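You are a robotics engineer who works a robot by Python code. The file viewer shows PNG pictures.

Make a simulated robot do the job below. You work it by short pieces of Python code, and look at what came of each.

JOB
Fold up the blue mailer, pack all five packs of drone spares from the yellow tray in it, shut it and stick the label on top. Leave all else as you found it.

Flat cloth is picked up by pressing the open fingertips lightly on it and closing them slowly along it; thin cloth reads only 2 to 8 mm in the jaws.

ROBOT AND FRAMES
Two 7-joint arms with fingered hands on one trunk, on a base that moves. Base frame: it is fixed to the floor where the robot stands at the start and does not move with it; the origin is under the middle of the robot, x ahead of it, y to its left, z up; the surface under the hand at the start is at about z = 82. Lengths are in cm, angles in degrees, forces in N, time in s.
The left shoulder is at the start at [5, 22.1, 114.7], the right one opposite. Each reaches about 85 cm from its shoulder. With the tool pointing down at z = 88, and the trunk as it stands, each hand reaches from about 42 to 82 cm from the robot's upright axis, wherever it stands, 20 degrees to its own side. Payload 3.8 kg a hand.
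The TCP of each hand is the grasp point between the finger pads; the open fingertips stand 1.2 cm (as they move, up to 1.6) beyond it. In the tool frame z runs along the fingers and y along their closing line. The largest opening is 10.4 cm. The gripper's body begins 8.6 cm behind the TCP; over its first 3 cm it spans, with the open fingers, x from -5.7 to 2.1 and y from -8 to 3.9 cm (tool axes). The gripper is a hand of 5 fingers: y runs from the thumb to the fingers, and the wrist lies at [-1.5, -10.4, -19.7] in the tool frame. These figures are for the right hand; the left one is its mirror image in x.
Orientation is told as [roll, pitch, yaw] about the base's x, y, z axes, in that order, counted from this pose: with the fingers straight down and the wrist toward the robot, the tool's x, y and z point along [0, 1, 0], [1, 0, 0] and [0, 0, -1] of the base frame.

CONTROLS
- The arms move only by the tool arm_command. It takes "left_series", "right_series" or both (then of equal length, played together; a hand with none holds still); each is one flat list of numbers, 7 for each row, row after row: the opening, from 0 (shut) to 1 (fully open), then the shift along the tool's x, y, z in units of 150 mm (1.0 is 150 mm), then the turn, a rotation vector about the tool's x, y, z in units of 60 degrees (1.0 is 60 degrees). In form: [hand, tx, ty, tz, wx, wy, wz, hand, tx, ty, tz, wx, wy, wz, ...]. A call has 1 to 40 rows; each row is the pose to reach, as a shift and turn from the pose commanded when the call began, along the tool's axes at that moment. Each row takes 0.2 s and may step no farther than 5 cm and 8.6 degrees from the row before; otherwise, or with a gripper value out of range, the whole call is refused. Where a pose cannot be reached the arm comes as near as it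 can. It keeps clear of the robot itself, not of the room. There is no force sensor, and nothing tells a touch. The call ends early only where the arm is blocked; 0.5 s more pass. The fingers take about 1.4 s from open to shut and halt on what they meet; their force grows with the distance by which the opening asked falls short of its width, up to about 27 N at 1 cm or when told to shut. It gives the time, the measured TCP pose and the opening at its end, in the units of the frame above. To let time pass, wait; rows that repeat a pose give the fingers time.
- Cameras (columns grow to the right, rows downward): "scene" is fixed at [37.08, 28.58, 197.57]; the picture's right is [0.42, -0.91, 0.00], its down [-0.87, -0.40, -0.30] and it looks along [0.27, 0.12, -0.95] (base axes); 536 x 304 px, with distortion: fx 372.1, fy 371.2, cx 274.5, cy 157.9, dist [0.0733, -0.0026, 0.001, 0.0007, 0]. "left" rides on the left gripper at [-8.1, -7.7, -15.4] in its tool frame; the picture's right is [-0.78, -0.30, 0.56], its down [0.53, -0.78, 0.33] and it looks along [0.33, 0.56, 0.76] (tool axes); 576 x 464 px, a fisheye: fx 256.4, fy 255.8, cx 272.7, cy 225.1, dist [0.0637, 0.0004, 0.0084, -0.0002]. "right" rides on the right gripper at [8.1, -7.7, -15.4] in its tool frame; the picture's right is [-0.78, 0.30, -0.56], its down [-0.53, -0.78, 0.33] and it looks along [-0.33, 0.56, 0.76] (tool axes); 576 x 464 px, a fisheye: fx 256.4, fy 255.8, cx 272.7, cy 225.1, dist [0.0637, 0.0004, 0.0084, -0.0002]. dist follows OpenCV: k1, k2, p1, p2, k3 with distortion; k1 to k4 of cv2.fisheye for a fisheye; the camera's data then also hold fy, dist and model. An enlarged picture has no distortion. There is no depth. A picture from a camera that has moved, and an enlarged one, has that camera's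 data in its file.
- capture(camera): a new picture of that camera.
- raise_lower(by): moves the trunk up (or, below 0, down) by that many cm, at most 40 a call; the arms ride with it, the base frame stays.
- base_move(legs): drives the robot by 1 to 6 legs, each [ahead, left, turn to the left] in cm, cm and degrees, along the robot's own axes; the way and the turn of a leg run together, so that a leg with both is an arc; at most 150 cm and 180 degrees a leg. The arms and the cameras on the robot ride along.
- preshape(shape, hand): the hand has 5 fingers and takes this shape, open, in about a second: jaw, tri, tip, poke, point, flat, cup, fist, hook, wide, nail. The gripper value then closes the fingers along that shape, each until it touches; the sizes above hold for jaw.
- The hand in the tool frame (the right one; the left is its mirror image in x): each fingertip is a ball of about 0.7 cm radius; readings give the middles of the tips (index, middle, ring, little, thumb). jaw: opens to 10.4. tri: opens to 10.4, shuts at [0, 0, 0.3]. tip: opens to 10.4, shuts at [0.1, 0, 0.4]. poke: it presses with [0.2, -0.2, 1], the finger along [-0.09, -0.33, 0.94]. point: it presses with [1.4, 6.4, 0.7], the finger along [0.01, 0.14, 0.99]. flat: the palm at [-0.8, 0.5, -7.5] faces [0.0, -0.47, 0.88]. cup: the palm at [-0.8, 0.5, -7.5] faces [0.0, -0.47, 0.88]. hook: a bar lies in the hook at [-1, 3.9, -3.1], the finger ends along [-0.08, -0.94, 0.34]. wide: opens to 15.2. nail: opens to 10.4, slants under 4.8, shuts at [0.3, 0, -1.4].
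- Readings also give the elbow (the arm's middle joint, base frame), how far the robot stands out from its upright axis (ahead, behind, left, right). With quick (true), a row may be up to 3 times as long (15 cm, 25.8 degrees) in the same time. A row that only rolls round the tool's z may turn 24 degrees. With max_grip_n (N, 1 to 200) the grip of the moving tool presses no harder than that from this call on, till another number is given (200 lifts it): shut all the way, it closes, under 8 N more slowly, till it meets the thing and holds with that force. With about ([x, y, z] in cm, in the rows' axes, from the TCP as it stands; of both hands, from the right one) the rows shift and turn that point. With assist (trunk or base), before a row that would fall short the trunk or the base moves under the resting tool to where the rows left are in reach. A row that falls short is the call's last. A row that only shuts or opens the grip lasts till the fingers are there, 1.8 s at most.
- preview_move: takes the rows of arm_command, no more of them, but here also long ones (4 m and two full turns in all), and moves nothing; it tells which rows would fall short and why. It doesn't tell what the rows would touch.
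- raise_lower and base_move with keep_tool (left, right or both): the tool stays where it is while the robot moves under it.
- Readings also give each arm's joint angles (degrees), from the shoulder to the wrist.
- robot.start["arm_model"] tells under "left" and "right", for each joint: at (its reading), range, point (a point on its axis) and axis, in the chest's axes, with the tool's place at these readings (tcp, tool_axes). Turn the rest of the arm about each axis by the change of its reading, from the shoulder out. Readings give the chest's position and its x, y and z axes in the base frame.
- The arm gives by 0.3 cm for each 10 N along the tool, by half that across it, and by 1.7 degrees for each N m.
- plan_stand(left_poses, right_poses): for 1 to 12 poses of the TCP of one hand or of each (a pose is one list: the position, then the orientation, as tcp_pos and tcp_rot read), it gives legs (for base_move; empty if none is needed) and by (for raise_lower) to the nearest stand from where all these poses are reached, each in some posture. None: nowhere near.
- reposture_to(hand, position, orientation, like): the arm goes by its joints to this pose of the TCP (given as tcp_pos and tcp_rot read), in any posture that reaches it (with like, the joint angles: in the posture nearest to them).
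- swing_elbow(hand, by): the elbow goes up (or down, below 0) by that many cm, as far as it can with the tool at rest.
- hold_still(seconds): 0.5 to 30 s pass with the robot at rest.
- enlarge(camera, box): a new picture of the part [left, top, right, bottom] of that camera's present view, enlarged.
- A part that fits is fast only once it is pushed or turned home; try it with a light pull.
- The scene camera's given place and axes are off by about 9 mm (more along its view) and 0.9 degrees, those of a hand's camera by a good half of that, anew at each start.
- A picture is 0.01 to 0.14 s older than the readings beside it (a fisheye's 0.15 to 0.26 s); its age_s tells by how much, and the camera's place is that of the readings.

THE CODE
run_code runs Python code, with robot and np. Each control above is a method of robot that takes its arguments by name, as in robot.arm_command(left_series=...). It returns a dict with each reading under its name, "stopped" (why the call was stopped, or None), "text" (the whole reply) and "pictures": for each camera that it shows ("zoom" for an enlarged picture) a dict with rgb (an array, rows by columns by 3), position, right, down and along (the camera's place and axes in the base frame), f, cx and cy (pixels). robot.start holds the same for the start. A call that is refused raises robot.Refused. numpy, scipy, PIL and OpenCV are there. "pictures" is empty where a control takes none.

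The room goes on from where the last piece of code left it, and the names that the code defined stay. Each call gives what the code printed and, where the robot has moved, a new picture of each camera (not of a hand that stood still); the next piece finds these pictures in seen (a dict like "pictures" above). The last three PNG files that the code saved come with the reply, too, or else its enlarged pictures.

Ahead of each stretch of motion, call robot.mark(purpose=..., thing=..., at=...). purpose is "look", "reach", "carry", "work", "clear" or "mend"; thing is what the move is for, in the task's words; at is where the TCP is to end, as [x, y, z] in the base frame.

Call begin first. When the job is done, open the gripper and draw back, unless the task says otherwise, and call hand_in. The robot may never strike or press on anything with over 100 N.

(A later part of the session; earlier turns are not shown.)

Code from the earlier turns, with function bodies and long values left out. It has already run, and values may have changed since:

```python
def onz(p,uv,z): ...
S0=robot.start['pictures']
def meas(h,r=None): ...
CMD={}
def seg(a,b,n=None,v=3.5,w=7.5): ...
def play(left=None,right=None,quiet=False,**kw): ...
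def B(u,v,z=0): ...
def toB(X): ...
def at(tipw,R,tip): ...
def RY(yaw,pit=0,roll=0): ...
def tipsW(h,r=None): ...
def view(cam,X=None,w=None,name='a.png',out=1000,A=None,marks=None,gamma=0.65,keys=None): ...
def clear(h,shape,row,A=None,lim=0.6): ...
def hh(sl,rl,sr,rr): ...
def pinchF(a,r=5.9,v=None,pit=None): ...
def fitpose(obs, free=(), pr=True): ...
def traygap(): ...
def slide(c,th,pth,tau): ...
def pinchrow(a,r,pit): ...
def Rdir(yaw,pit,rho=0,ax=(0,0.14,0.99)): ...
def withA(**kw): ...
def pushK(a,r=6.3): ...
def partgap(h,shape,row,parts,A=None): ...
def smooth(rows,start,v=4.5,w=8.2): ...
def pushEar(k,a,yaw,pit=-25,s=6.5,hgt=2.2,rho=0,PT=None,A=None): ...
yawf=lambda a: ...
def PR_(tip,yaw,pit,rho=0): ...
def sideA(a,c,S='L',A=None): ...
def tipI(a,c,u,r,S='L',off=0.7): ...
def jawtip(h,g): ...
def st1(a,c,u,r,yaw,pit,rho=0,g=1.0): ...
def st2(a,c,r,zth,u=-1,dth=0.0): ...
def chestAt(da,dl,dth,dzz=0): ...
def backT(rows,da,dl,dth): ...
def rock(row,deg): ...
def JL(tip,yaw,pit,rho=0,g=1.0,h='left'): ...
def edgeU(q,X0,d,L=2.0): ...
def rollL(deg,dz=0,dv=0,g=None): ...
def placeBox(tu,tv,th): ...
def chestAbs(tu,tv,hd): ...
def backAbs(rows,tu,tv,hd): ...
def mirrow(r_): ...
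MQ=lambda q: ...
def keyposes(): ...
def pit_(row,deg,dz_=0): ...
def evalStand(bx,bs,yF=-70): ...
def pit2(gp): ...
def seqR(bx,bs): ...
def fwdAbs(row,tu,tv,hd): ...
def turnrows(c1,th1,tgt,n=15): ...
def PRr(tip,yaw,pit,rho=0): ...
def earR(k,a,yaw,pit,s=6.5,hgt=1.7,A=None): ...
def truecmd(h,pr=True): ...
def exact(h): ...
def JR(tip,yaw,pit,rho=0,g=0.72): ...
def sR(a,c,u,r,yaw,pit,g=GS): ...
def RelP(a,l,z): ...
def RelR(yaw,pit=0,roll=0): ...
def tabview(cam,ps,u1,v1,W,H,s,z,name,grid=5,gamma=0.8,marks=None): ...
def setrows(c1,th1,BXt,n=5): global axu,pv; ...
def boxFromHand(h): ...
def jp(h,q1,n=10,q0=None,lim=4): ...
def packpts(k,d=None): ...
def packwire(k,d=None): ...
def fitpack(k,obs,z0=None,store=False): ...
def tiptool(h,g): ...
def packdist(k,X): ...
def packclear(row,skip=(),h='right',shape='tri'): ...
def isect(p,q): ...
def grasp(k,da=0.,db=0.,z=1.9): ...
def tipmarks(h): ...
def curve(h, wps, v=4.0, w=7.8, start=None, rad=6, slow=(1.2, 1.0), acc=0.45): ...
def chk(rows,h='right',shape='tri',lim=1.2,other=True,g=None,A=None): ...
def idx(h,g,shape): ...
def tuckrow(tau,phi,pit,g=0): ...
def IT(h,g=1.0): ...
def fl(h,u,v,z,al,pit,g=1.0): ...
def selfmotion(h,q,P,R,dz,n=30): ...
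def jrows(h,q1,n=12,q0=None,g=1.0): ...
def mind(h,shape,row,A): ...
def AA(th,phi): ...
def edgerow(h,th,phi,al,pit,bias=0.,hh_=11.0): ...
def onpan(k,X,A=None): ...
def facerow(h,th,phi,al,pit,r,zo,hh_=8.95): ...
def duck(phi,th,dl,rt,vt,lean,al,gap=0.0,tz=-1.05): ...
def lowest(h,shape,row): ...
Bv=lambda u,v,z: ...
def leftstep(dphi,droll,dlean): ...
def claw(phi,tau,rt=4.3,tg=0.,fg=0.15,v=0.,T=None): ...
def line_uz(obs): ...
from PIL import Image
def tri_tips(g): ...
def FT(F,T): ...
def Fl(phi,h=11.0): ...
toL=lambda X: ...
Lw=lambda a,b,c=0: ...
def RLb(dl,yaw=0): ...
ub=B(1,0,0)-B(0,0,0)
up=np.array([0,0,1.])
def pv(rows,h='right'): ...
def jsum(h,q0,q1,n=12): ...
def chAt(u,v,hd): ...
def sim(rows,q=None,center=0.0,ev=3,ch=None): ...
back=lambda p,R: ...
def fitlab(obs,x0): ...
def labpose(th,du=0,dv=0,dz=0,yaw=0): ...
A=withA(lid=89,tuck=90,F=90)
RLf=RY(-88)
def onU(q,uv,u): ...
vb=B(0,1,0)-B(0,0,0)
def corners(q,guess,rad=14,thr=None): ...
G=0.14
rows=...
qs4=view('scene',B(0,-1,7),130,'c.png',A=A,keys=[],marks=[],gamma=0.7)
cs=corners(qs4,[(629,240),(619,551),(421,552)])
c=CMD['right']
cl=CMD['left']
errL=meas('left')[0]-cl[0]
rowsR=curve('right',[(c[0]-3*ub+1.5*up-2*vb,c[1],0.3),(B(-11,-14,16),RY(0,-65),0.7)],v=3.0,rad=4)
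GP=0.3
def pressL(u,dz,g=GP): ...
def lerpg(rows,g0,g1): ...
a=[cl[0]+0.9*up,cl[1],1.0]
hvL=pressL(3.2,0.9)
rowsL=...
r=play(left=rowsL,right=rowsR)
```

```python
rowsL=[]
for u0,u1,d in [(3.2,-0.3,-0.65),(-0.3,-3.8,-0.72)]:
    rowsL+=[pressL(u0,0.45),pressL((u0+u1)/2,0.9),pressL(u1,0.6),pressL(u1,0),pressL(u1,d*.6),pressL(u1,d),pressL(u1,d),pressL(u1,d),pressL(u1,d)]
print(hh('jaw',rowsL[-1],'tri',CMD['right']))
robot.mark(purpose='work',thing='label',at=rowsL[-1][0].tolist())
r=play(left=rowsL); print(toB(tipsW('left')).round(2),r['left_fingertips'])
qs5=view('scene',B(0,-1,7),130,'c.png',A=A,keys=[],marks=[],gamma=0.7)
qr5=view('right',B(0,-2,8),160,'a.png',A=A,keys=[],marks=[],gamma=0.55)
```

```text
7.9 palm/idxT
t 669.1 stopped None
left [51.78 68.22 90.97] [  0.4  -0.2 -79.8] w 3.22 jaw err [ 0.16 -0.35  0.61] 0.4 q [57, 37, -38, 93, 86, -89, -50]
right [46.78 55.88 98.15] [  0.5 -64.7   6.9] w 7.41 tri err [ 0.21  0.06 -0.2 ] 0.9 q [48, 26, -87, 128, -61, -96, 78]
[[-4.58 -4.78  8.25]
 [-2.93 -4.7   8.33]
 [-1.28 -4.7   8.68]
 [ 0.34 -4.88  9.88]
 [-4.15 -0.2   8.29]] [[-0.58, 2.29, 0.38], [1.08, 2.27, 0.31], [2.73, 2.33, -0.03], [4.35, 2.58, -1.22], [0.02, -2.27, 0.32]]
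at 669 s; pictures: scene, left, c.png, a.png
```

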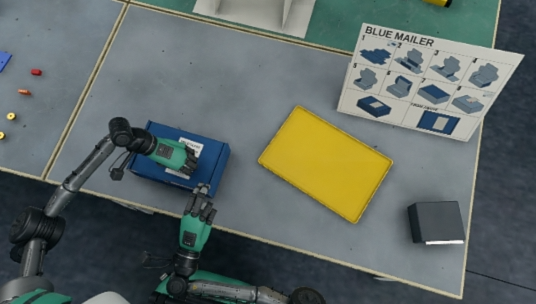

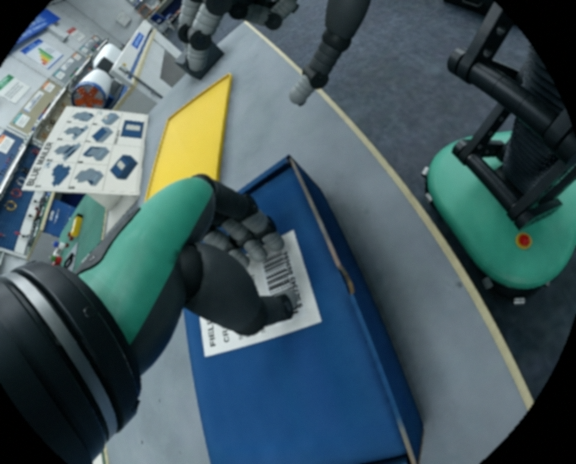

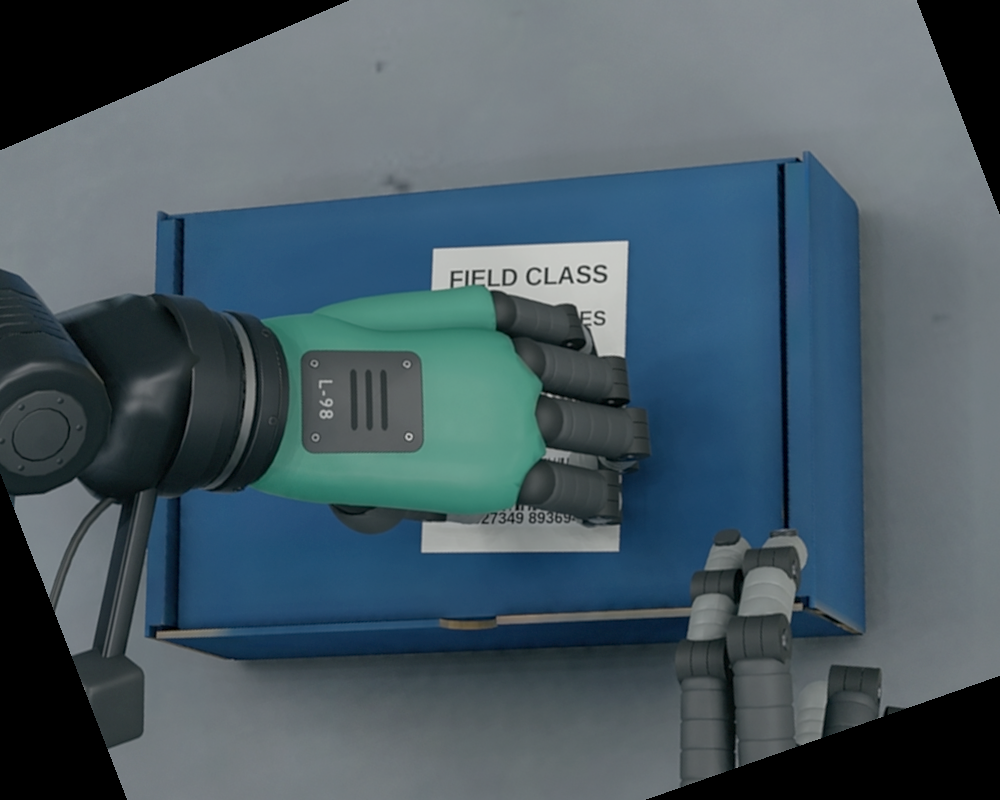

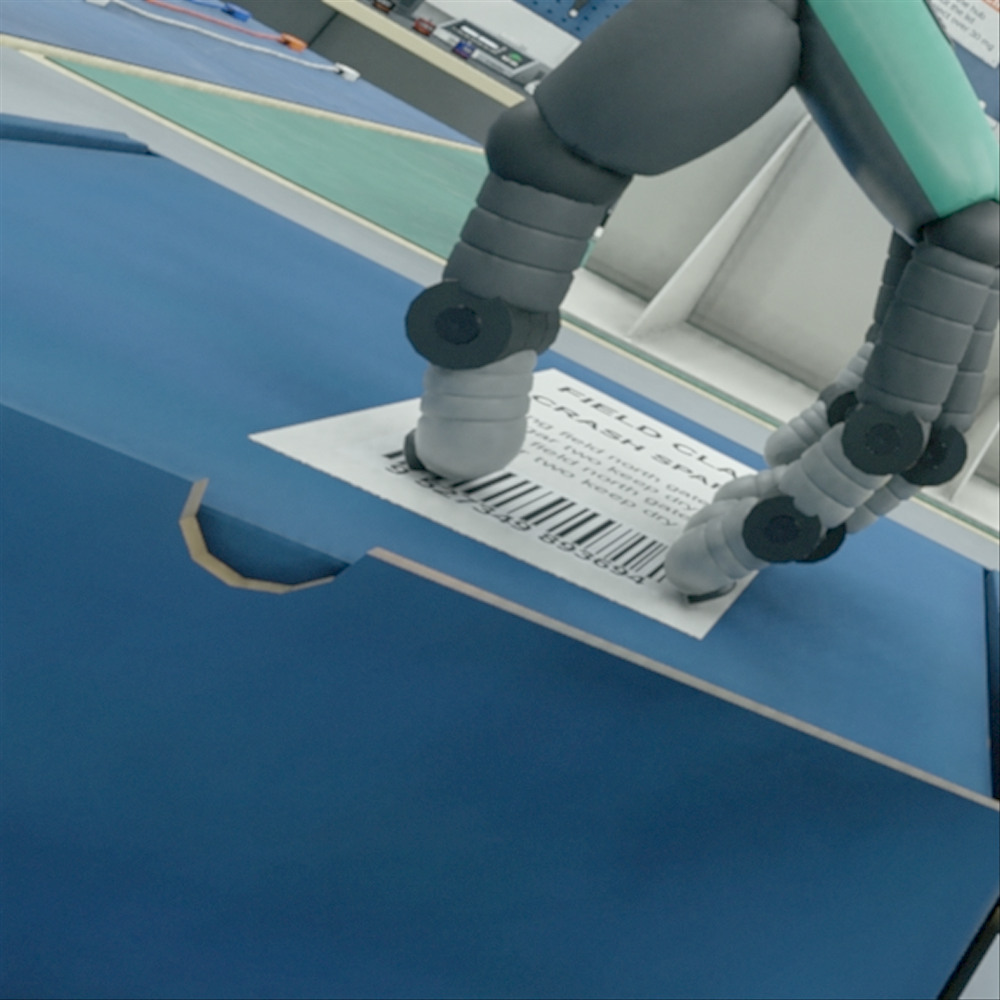

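```python
rowsL=[pressL(-3.8,-0.3),pressL(-3.6,-0.16),pressL(-3.1,-0.15),pressL(-2.6,-0.15),pressL(-2.4,0.4),pressL(-2.2,1.6)]
robot.mark(purpose='work',thing='label',at=rowsL[-1][0].tolist())
r=play(left=rowsL); print(toB(tipsW('left')).round(2))
qs6=view('scene',B(0,-1,7),130,'c.png',A=A,keys=[],marks=[],gamma=0.7)
qr6=view('right',B(0,-2,8),160,'a.png',A=A,keys=[],marks=[],gamma=0.55)
for q in (qs5,qs6): print(corners(q,[(629,240),(619,551),(421,552),(433,249)],8).round(1).tolist(),corners(q,[(808,152),(145,637),(158,212)],6).round(1).tolist())
```

```text
t 670.9 stopped None
left [53.31 68.6  92.98] [  0.   -0.2 -79.9] w 2.98 jaw err [ 0.11 -0.2   0.25] 0.2 q [61, 34, -38, 88, 87, -91, -50]
right [46.85 55.92 98.2 ] [  0.6 -64.5   6.9] w 7.41 tri err [ 0.28  0.1  -0.15] 0.9 q [48, 26, -87, 128, -61, -96, 78]
[[-3.04 -4.52 10.26]
 [-1.34 -4.55 10.3 ]
 [ 0.29 -4.54 10.67]
 [ 1.92 -4.73 11.86]
 [-2.59  0.1  10.32]]
[[627.7000122070312, 240.60000610351562], [618.5, 550.7000122070312], [420.8999938964844, 552.0], [432.79998779296875, 248.39999389648438]] [[804.5, 149.8000030517578], [145.10000610351562, 636.9000244140625], [157.8000030517578, 210.10000610351562]]
[[627.9000244140625, 240.60000610351562], [618.2999877929688, 550.7000122070312], [420.6000061035156, 551.7999877929688], [433.0, 249.0]] [[808.0, 152.0], [145.1999969482422, 636.7999877929688], [158.1999969482422, 209.89999389648438]]
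at 671 s; pictures: scene, left, c.png, a.png
```

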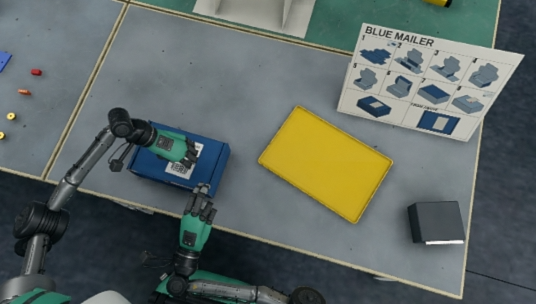

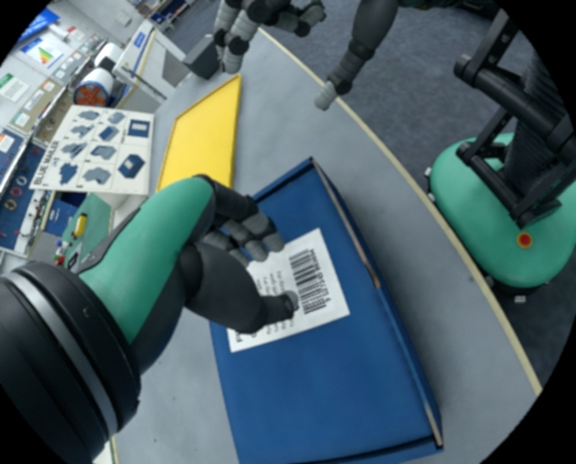

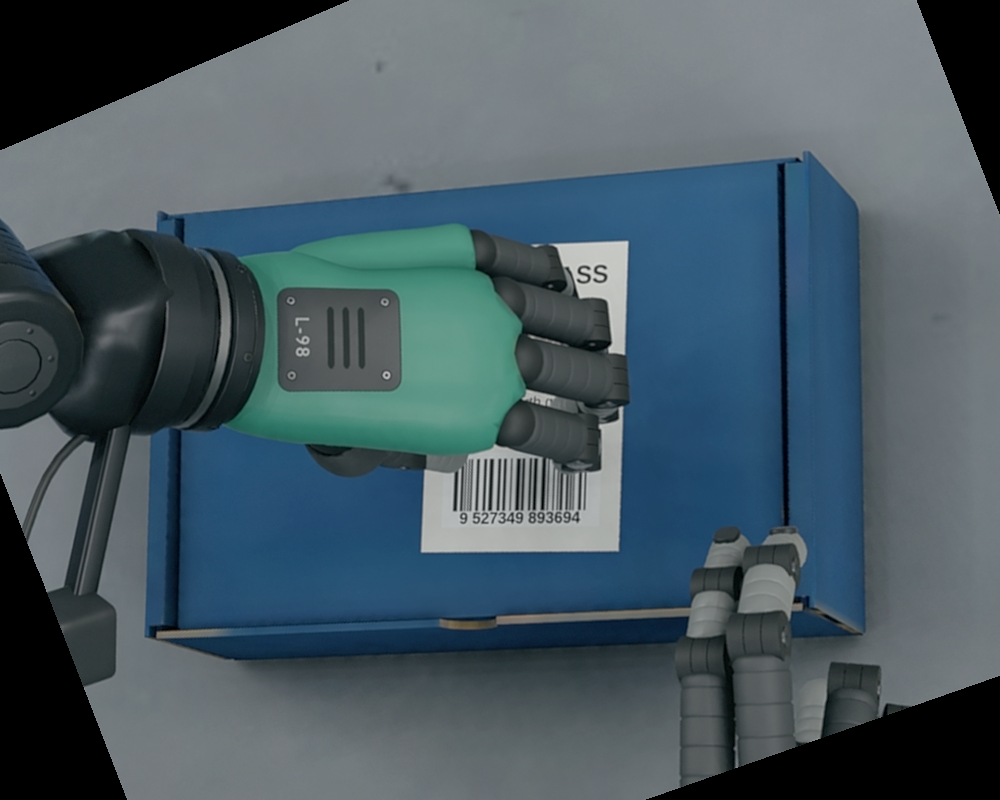

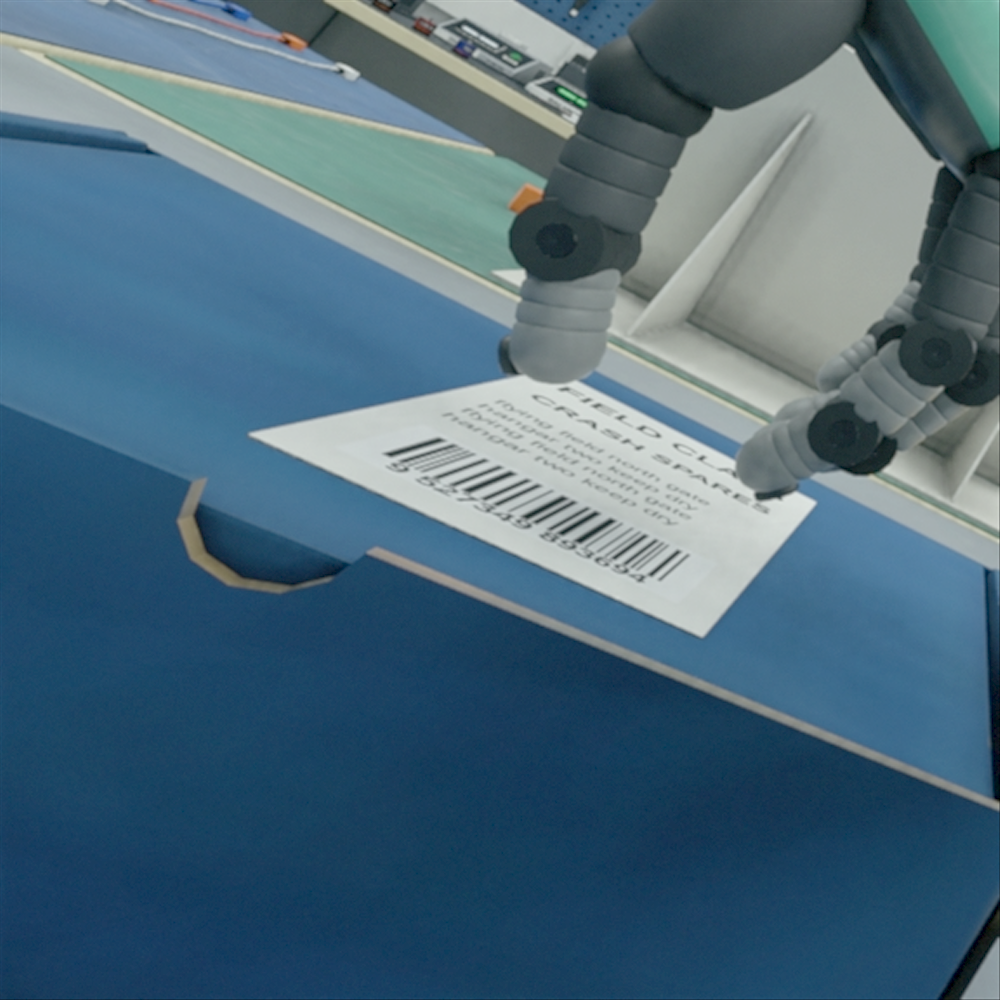

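```python
cl=CMD['left']; c=CMD['right']
rowsL=curve('left',[(cl[0]+5*up+1*vb,RLf,0.55),(B(-1,19,22),RY(-70),1.0)],v=3.5,rad=5)
rowsR=curve('right',[(B(-10,-22,22),RY(0,-58),1.0)],v=2.0)
print(pv(rowsR),pv(rowsL,'left'))
chk(rowsL,h='left',shape='jaw',A=A,lim=1.0)
robot.mark(purpose='clear',thing='blue mailer',at=rowsL[-1][0].tolist())
r=play(left=rowsL,right=rowsR,max_grip_n=200)
qs7=view('scene',B(0,-1,7),130,'c.png',A=A,keys=[],marks=[],gamma=0.7)
view('left',None,None,'b.png',keys=[],gamma=0.6)
p0=S0['scene']['rgb']; p1=robot.capture(camera='scene')['pictures']['scene']['rgb']
Image.fromarray(np.vstack([p0,p1])).resize((1072,1216),Image.LANCZOS).save('a.png')
```

```text
right hand would fall short: row 5, 6 (row 5: joint 4 at its end (1 is at the shoulder); short by 0.6 cm and 0.0 degrees; the last pose is in reach with the trunk moved by 5.0 cm; with assist the robot looks for a place from which the rows are in reach) every row is in reach
0 [-2.6 -1.8 11.8] 0.37  
1 [-2.6 -1.1 13.9] 0.49  
2 [-2.4  1.2 16. ] 0.60  
3 [-2.2  4.2 17.1] 0.67  
4 [-1.9  7.3 18.2] 0.74  
5 [-1.7 10.5 19.2] 0.81  
6 [-1.4 13.6 20.2] 0.88  
7 [-1.2 16.2 21.1] 0.94  
8 [-1.1 17.9 21.6] 0.98  
9 [-1. 19. 22.] 1.00  
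left max err 0.00 end q [91, 61, -62, 74, 112, -90, -56] elbow [ 17.18  96.86 113.42]
t 673.1 stopped None
left [ 52.69  77.96 100.65] [  0.1  -0.3 -72.9] w 7.94 jaw err [  0.9  -11.95  -3.7 ] 11.1 q [67, 42, -30, 85, 92, -100, -49]
right [ 48.57  49.46 103.03] [  0.3 -59.    7.4] w 9.72 tri err [-0.13  1.42 -1.32] 1.1 q [51, 39, -77, 144, -45, -95, 73]
at 673 s; pictures: scene, right, left, c.png, b.png, a.png
```

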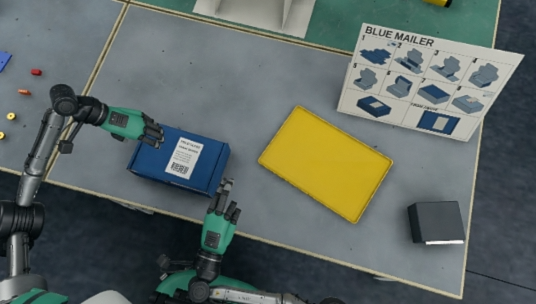

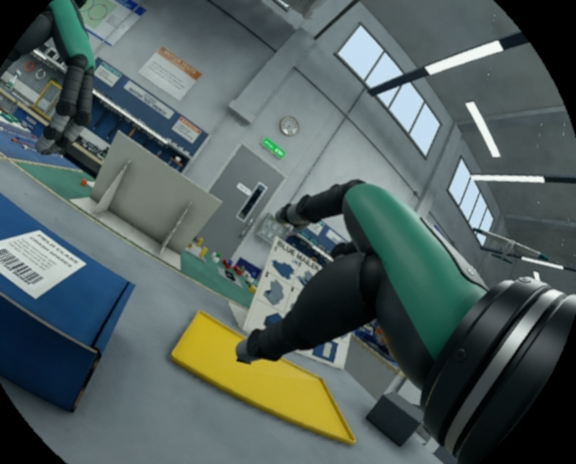

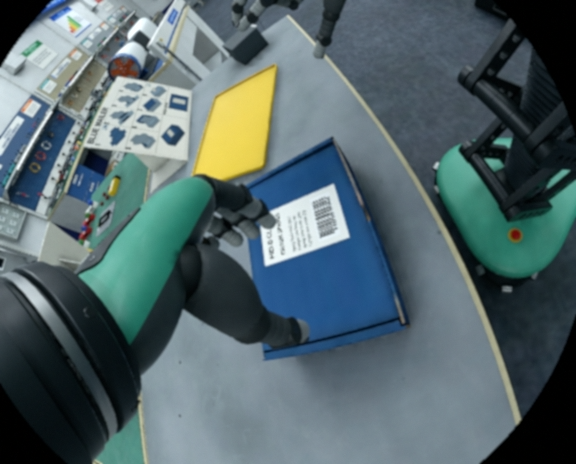

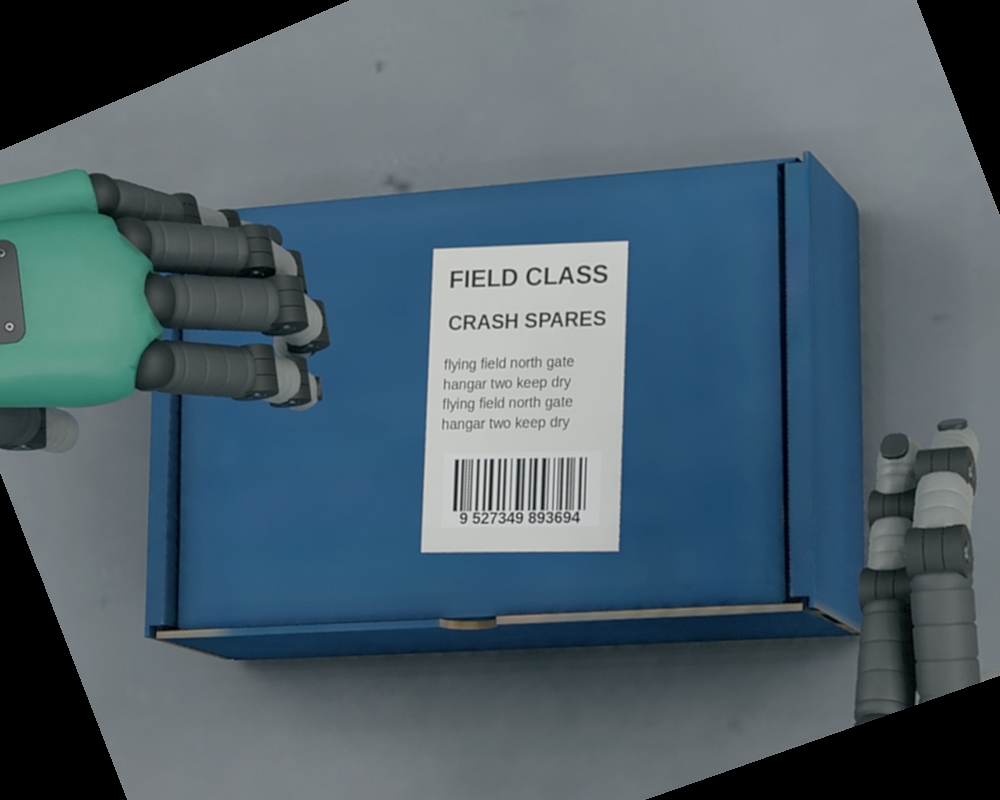

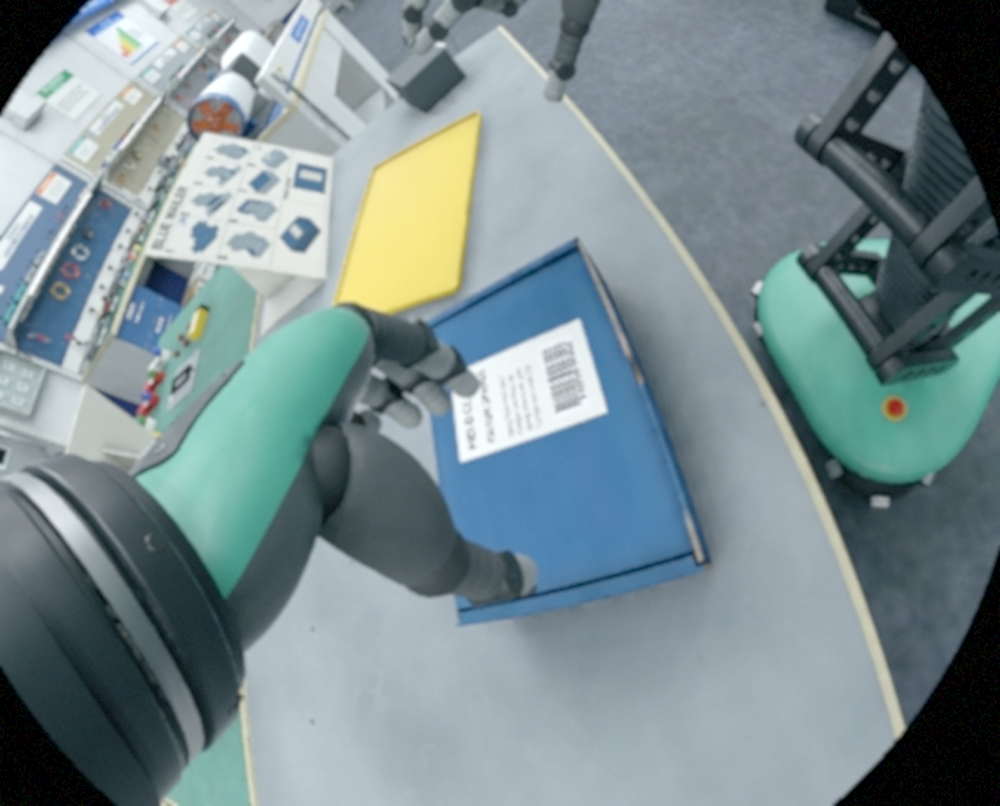

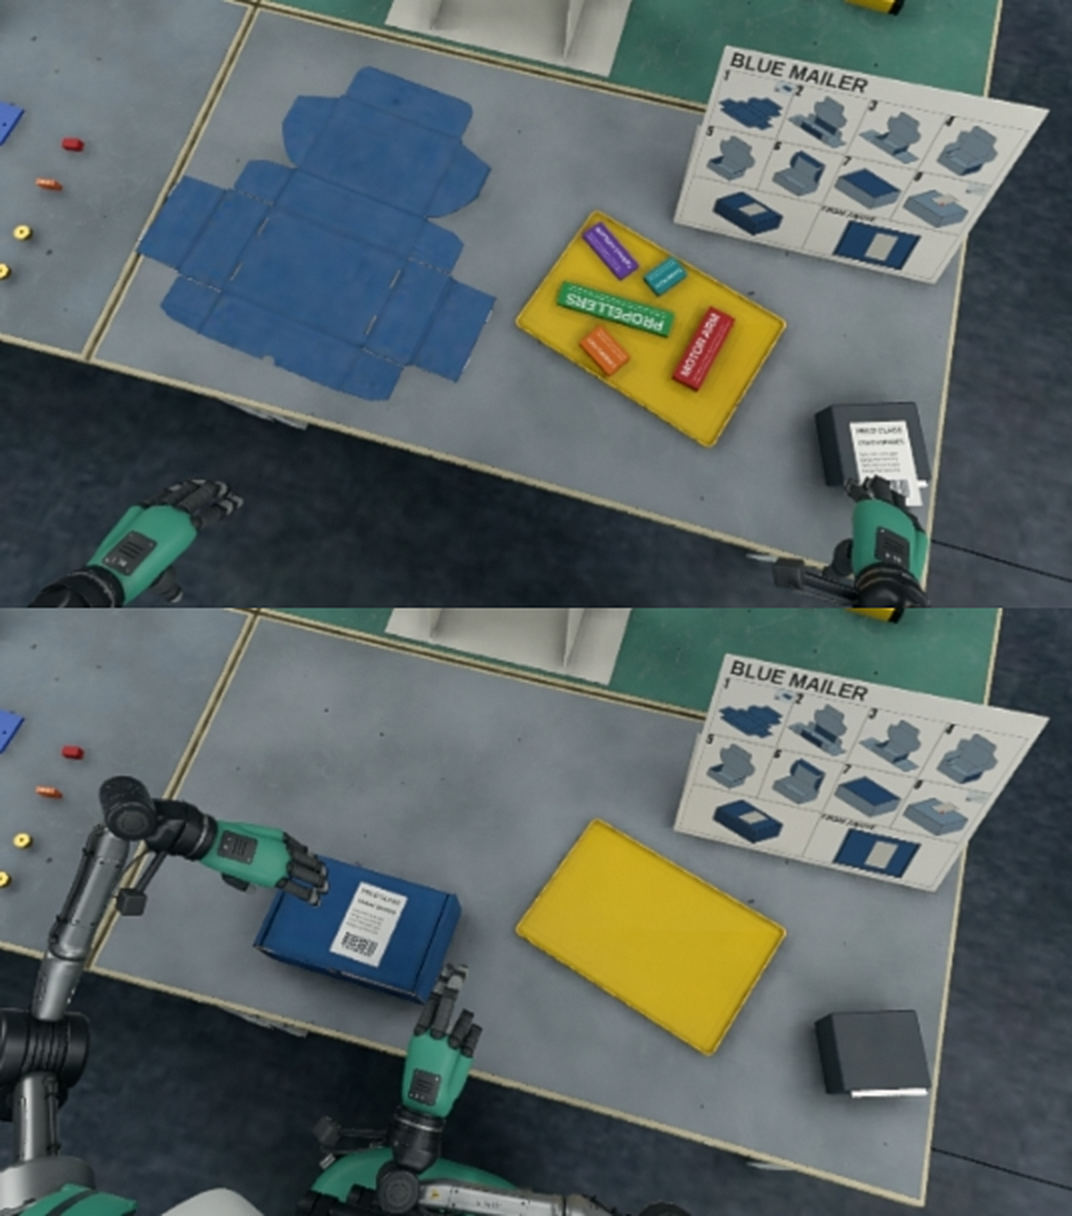

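```python
for h in ('left','right'):
    p,R=meas(h); CMD[h]=[p,R,0.75 if h=='left' else 1.0]
rowsL=curve('left',[(B(-1,19,23),RY(-70),1.0)],v=3.2)
print(pv(rowsL,'left'))
robot.mark(purpose='clear',thing='blue mailer',at=rowsL[-1][0].tolist())
r=play(left=rowsL)
qs8=view('scene',B(0,-1,7),130,'c.png',A=A,keys=[],marks=[],gamma=0.7)
view('right',B(-4,-6,5),260,'a.png',keys=[],gamma=0.5)
view('left',B(-2,6,5),260,'b.png',keys=[],gamma=0.5)
cs=corners(qs8,[(433,249),(628,240),(619,551),(421,552)],8); P=toB(onz(qs8,cs,82.35+7.65)); print(P.round(2),P.mean(0))
```

```text
every row is in reach
t 674.8 stopped None
left [ 51.84  89.93 105.17] [ -0.1   0.4 -61.7] w 9.85 jaw err [ 0.05  0.02 -0.18] 0.4 q [73, 50, -27, 73, 92, -105, -52]
right [ 48.44  49.63 102.95] [  0.2 -59.    7.5] w 9.72 tri err [-0.13  0.17 -0.08] 0.1 q [51, 39, -77, 144, -45, -95, 73]
[[ 5.83  1.42  7.65]
 [ 5.45 -6.19  7.65]
 [-5.99 -5.73  7.65]
 [-5.61  1.86  7.65]] [-0.08 -2.16  7.65]
at 675 s; pictures: scene, left, c.png, a.png, b.png
```

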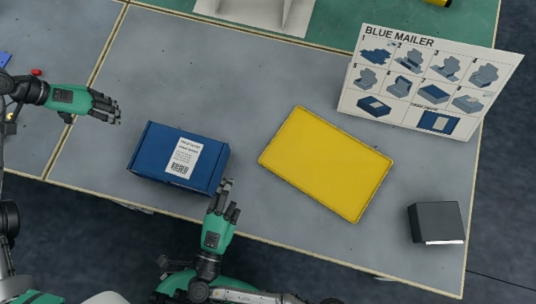

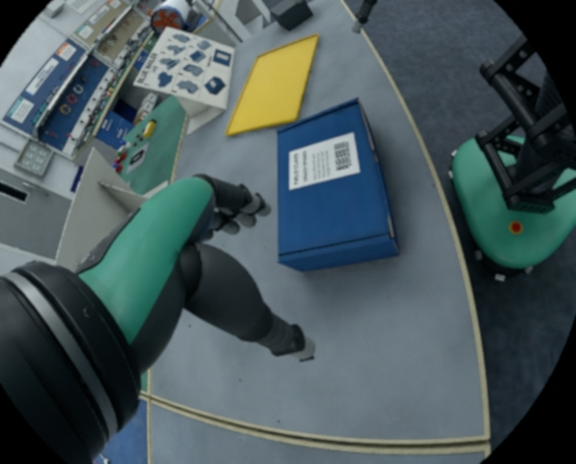

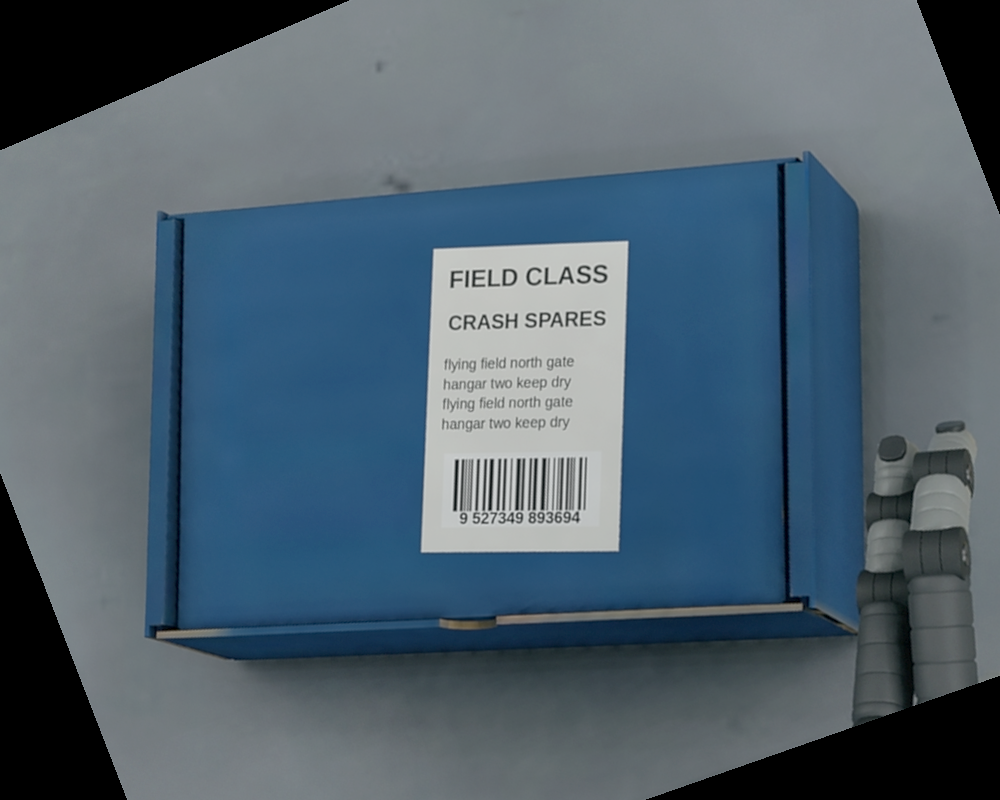

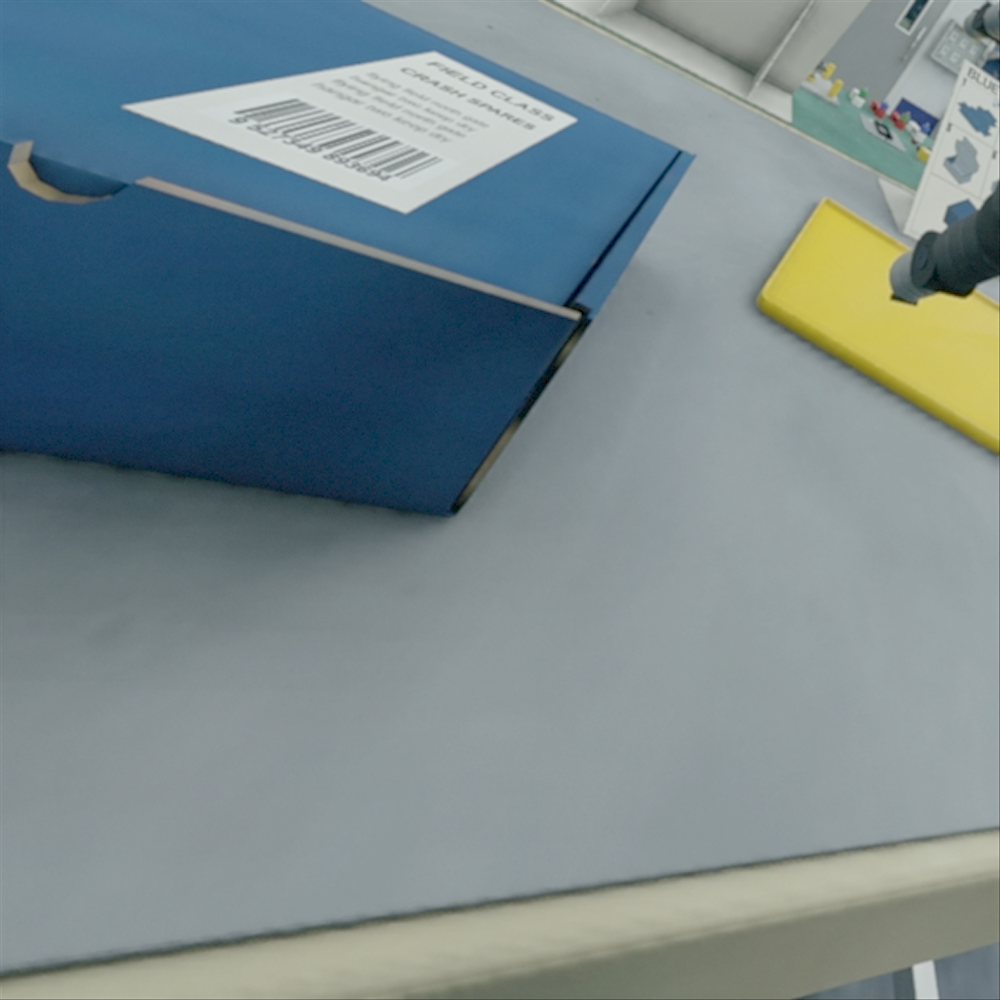

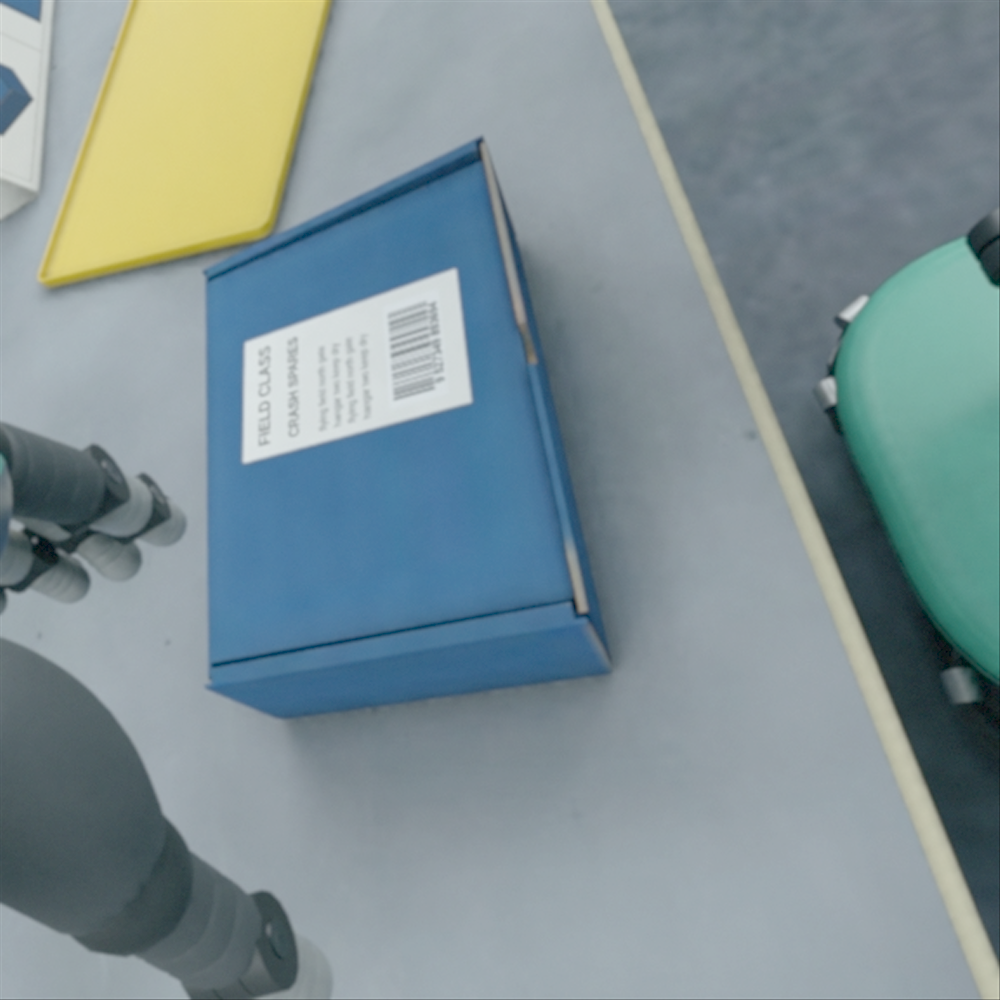

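Request:
hand_in()

```text
Handed in.
```

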